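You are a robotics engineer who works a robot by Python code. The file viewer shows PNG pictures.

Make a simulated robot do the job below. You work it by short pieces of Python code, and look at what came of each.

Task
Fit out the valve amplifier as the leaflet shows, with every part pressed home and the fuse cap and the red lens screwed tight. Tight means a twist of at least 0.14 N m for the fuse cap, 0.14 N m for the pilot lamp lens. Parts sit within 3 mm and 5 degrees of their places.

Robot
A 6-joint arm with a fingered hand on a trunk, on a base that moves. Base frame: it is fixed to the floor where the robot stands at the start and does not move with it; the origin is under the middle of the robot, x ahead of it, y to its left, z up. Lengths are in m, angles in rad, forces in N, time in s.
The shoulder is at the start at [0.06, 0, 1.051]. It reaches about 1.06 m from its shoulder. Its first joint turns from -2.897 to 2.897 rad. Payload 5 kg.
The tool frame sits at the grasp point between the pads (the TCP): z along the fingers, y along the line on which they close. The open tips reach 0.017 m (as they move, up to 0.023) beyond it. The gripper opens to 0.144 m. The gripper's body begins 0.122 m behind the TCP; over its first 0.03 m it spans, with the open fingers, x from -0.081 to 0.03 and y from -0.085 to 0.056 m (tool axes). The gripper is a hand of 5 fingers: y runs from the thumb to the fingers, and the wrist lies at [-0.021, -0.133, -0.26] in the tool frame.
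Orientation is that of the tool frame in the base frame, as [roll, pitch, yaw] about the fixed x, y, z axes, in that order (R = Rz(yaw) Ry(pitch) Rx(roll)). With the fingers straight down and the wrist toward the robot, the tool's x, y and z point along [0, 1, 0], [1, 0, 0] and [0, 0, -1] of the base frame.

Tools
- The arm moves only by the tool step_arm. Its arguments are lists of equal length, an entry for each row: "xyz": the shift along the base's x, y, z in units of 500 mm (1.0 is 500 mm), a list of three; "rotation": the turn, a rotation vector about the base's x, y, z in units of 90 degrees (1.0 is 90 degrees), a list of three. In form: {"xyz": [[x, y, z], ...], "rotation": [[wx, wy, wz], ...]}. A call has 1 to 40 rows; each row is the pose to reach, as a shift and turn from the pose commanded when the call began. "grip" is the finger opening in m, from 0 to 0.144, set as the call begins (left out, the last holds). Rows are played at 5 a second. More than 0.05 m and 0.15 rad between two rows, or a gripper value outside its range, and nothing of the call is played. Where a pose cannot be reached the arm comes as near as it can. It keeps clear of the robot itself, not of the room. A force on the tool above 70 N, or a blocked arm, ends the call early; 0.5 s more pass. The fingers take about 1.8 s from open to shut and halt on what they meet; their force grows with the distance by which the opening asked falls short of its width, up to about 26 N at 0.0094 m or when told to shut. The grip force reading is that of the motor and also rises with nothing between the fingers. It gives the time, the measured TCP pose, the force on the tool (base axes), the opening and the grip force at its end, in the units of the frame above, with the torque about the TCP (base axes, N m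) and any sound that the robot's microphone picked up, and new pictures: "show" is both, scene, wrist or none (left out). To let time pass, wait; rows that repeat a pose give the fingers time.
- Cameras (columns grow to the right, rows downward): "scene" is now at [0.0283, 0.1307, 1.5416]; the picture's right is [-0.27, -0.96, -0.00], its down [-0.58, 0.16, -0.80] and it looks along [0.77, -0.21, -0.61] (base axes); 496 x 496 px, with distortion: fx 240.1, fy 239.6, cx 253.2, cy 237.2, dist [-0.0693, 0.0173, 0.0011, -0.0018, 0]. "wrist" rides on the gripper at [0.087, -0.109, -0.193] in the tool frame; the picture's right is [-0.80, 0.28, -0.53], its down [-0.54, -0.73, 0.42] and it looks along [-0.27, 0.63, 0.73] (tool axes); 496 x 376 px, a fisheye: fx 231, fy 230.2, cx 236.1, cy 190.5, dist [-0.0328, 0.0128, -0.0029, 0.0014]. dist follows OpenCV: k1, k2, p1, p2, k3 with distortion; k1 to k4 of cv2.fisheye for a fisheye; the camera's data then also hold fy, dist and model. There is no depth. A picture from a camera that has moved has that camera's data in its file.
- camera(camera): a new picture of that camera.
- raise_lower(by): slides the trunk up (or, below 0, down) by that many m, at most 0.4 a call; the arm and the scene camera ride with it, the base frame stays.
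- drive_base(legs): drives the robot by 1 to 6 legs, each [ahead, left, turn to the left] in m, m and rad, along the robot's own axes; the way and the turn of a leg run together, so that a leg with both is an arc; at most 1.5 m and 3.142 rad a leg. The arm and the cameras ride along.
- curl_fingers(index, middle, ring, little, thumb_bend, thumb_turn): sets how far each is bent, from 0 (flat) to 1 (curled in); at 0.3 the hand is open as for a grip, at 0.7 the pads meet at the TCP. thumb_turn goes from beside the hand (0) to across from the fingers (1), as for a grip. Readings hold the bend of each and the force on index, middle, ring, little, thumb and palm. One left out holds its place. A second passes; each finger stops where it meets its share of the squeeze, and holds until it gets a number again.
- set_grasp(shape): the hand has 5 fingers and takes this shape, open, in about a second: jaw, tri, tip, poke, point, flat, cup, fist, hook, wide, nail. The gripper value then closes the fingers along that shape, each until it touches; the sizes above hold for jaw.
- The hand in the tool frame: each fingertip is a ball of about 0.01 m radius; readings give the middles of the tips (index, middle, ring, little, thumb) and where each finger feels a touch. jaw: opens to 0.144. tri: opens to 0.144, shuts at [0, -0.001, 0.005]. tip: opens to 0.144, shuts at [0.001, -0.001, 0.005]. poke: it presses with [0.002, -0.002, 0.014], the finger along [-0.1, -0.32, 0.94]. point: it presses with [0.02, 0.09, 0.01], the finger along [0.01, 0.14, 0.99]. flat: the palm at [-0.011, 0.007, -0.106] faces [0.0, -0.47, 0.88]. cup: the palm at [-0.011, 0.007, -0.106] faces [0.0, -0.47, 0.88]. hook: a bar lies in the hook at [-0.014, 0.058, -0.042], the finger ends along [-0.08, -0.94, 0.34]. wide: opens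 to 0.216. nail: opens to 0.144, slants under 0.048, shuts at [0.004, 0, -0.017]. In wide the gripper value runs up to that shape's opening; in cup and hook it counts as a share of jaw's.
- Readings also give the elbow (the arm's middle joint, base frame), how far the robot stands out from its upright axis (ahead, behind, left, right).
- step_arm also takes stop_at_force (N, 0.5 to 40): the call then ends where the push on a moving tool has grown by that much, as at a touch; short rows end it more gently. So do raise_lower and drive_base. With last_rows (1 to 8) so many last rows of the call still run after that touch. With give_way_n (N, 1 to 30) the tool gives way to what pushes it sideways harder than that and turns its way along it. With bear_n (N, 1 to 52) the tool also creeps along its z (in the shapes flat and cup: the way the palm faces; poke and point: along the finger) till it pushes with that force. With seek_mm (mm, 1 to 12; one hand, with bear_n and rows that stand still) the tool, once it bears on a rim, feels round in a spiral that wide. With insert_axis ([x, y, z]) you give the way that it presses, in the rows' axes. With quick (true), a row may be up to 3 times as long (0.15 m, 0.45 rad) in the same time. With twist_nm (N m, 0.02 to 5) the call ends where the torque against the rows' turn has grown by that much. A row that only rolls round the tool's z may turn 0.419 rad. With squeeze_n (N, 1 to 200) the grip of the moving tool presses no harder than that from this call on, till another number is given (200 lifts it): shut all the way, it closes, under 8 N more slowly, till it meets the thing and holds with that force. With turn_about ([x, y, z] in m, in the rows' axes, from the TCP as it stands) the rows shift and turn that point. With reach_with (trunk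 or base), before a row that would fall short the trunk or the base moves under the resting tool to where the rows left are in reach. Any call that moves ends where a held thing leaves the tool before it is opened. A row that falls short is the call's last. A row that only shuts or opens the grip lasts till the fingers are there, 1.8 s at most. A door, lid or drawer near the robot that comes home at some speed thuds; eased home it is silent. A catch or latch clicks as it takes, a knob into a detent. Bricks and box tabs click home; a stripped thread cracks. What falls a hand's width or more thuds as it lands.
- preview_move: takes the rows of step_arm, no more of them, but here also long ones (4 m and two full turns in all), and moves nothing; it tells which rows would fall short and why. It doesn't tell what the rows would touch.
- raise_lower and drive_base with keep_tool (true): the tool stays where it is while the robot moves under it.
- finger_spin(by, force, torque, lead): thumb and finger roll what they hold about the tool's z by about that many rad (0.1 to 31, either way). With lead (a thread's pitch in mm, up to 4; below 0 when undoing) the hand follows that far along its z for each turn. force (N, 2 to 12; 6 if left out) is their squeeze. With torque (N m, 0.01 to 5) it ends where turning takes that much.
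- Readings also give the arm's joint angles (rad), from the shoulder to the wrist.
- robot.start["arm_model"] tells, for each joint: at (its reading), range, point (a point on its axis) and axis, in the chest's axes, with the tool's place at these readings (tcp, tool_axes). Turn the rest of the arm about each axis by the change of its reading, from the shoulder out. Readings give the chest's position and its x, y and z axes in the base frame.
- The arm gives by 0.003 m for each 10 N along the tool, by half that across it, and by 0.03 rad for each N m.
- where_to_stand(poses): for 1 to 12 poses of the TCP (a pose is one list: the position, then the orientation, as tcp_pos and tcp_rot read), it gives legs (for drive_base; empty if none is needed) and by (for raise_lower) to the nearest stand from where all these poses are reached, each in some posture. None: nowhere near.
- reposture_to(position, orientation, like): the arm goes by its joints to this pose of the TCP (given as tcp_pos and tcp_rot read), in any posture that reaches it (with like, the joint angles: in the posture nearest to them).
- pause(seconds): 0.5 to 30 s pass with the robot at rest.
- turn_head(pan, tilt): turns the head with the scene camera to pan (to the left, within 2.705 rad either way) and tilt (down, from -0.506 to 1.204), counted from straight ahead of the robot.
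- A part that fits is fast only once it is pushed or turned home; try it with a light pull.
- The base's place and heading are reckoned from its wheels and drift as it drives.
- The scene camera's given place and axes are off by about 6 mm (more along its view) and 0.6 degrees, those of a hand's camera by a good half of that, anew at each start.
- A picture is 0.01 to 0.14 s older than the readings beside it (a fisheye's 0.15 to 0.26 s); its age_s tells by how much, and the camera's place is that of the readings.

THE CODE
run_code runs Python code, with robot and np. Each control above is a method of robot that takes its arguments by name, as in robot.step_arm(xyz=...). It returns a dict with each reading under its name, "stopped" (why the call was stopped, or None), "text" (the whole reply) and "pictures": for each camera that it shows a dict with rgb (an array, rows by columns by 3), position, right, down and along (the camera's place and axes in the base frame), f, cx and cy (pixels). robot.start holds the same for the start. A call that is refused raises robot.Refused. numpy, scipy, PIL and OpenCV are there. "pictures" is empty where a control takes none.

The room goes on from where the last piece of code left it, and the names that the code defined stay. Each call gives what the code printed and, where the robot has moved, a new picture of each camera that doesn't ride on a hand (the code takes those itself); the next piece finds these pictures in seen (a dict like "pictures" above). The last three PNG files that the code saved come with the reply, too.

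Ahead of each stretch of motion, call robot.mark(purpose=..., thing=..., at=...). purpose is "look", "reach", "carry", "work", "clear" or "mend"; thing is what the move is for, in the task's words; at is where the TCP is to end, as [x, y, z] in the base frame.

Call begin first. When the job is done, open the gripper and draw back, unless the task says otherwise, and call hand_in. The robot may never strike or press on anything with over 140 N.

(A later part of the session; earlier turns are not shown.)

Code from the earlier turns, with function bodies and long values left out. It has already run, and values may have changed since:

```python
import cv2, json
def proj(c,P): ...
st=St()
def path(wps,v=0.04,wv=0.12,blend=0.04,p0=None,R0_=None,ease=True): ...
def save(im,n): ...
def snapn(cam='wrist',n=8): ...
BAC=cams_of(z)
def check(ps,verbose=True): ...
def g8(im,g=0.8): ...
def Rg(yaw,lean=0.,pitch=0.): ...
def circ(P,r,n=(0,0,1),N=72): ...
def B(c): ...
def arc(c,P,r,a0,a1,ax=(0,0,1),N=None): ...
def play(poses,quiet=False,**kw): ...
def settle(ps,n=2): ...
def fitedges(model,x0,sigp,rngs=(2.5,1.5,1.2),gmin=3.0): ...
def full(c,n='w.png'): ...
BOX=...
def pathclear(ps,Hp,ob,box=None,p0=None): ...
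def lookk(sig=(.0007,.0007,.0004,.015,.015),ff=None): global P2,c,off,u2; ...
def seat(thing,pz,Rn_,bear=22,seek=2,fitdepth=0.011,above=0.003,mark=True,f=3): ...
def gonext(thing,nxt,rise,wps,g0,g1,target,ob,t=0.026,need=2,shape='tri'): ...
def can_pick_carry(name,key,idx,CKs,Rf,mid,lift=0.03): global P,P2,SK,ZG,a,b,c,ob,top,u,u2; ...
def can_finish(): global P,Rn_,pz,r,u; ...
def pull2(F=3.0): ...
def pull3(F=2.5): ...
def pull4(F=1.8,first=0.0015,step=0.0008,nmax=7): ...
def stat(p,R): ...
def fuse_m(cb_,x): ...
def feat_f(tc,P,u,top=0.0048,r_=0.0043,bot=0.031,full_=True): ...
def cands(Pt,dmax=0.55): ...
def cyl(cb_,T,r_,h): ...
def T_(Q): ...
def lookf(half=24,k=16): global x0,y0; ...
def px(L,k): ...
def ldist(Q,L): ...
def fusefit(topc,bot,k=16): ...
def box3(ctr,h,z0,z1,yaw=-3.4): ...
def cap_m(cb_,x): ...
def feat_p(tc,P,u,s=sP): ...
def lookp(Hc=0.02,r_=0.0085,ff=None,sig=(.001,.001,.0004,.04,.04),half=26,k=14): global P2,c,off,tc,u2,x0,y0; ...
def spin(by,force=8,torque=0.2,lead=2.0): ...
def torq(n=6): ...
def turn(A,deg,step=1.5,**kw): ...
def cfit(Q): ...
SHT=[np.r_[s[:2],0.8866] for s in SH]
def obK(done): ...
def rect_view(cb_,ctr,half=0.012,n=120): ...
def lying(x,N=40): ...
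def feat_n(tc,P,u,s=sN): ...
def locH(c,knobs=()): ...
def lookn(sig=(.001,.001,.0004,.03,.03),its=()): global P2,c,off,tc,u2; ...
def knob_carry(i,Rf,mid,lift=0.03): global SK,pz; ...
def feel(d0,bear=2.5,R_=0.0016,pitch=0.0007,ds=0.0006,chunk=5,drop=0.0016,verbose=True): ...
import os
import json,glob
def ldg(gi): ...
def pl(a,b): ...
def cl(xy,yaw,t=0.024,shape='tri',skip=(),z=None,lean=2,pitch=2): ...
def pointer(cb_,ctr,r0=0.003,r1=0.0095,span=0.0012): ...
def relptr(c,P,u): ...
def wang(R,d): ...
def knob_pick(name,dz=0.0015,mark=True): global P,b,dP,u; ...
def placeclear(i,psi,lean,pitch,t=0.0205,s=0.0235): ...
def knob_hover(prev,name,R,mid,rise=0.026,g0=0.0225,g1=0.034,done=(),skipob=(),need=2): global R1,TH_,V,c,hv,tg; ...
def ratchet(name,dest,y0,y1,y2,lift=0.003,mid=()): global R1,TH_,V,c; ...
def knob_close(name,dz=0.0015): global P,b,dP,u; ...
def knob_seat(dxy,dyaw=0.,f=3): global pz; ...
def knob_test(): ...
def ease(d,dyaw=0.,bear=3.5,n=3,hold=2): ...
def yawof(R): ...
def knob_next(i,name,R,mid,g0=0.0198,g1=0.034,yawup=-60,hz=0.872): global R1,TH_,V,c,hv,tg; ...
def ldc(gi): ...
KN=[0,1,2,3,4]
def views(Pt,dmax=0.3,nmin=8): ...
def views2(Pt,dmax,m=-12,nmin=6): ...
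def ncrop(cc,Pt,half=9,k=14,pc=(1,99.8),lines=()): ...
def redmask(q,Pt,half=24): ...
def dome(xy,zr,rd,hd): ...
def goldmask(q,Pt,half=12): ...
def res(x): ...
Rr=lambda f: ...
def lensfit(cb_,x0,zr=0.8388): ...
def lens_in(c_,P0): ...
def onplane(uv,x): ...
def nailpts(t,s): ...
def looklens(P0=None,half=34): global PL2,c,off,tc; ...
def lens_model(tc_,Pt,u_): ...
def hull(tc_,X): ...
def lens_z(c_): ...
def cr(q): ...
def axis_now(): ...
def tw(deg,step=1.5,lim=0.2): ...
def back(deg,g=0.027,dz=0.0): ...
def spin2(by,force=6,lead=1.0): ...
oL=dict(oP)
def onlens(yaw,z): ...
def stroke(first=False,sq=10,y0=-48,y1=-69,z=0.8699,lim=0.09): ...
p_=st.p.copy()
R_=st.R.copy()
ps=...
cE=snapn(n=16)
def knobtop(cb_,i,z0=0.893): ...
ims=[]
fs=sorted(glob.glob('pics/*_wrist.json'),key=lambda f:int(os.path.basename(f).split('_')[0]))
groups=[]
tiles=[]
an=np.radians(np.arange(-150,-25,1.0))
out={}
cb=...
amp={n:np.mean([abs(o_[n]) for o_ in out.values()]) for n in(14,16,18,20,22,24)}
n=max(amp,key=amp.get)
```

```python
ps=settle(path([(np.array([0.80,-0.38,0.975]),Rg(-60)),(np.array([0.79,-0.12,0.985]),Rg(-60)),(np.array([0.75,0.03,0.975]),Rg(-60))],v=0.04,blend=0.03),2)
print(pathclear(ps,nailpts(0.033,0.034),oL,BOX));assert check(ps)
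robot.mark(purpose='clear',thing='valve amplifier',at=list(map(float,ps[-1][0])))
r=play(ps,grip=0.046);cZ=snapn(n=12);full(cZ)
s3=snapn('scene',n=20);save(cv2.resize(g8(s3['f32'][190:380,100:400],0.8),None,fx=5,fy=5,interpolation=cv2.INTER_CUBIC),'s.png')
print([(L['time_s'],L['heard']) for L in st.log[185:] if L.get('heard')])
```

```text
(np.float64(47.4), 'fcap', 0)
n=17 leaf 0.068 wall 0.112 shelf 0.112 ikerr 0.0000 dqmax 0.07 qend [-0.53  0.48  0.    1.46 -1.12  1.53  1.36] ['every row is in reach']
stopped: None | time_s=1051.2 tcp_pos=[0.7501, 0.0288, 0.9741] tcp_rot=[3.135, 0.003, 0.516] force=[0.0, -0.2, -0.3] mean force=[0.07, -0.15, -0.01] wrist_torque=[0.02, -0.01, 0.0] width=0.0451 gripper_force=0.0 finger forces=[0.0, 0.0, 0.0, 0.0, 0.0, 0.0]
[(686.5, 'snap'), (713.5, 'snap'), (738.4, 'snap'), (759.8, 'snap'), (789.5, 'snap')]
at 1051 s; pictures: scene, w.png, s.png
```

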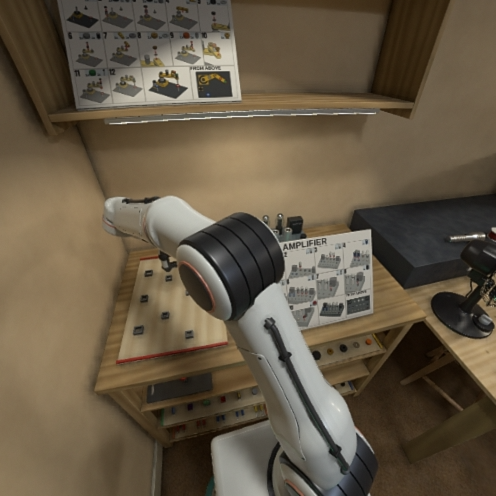

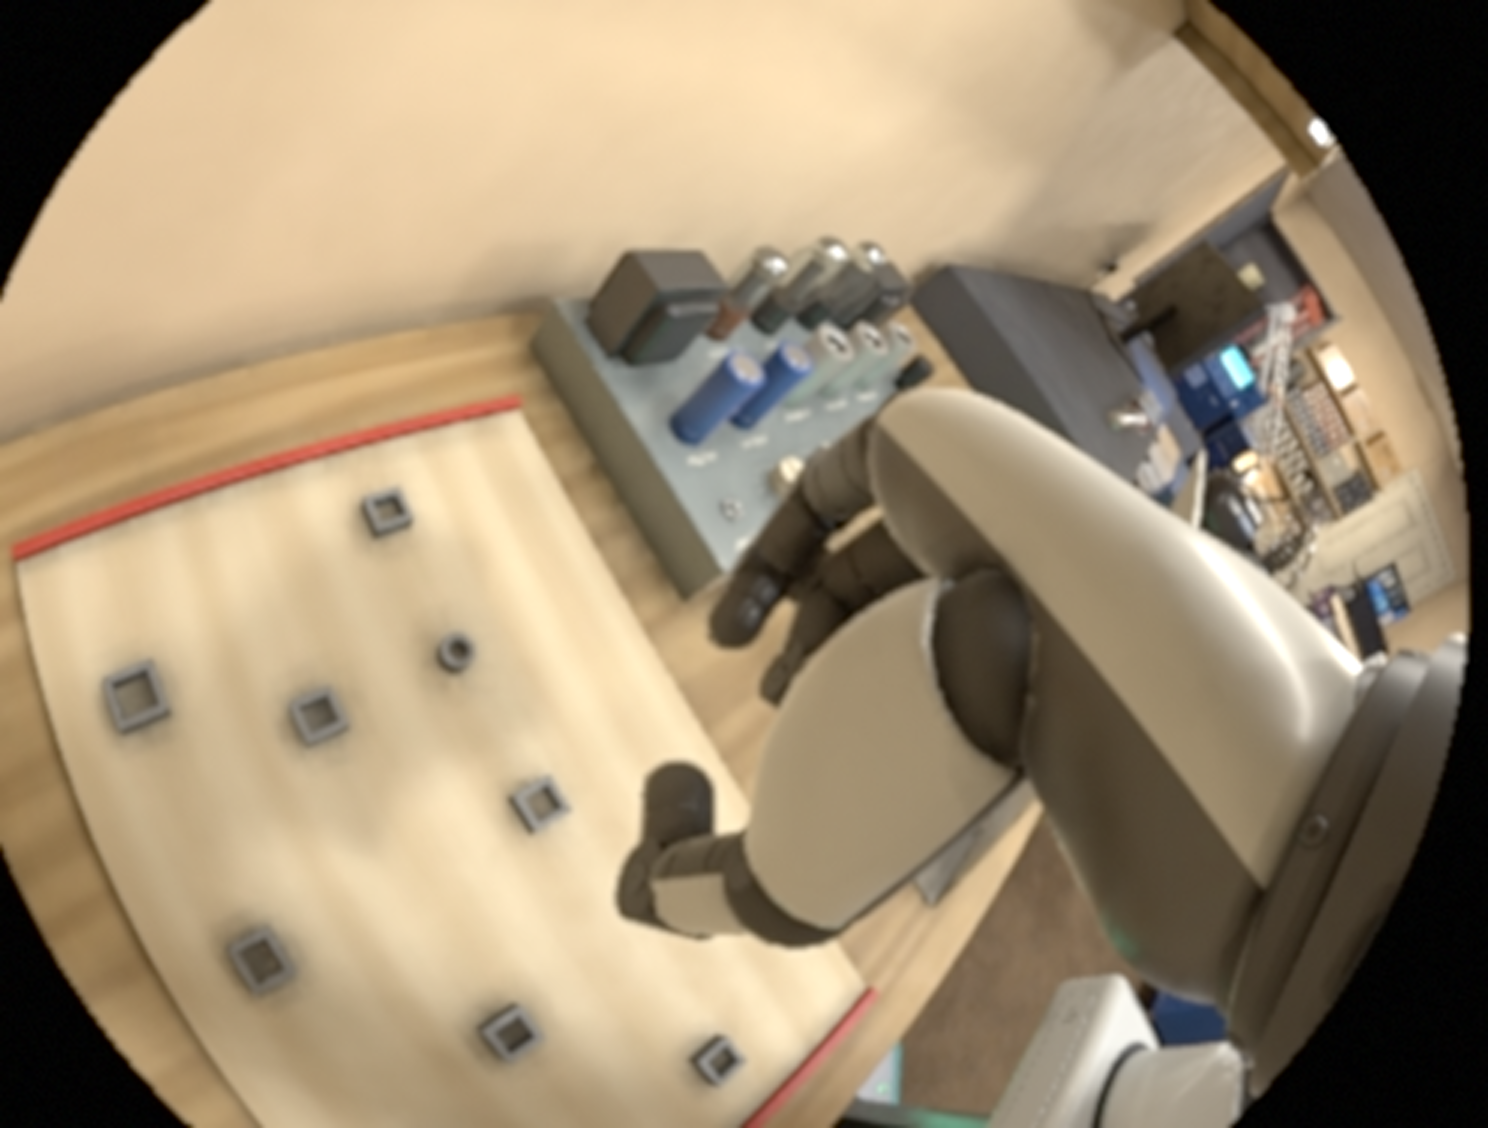

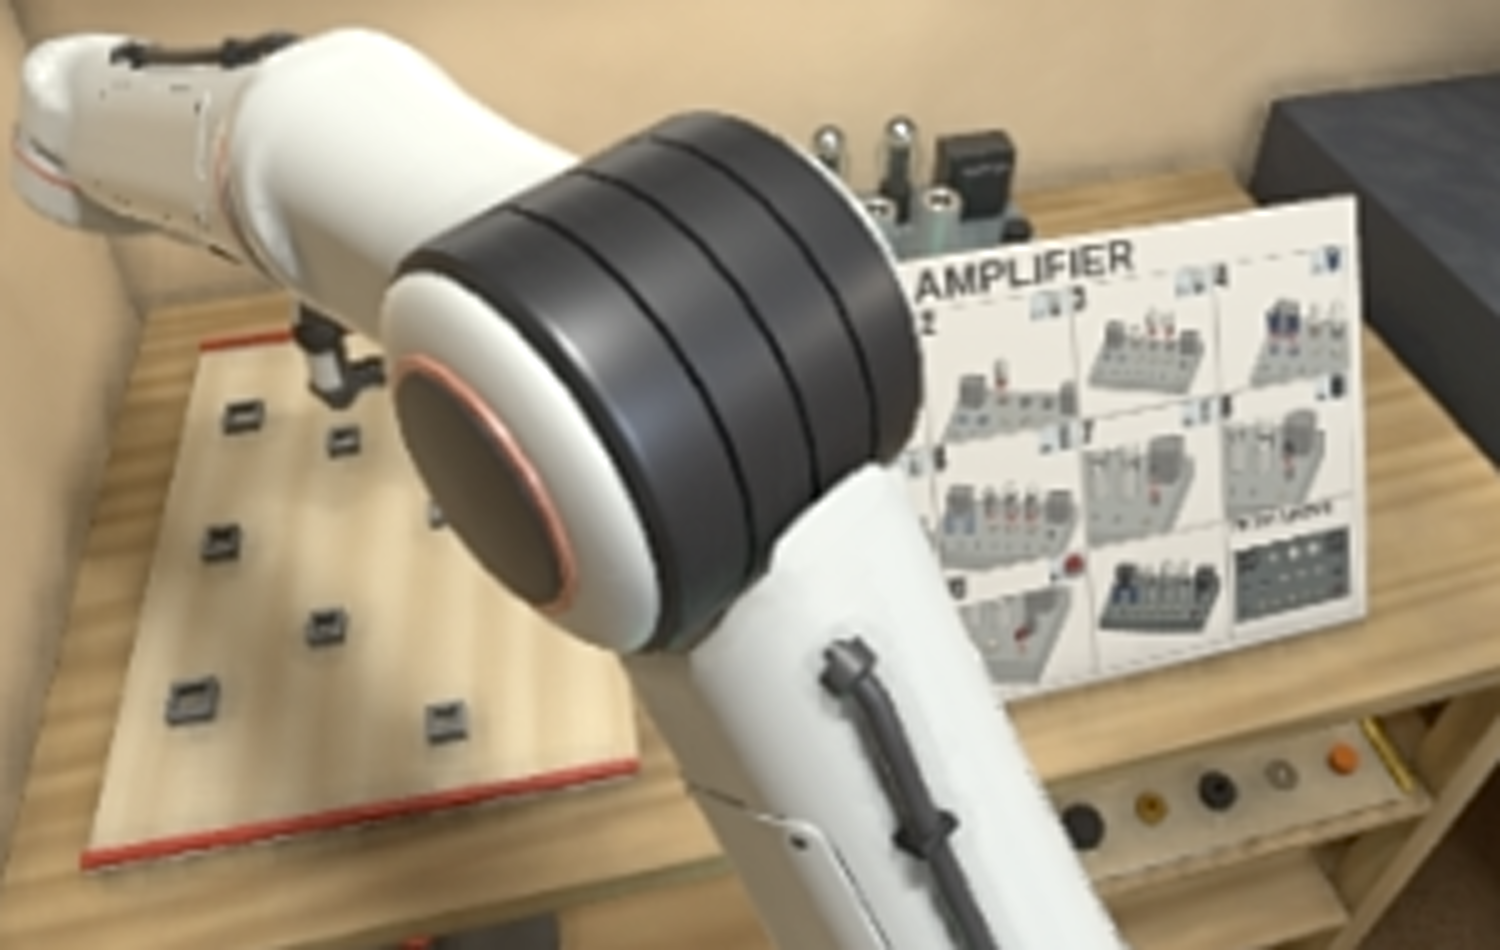

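Request:
hand_in()

```text
Handed in.
```

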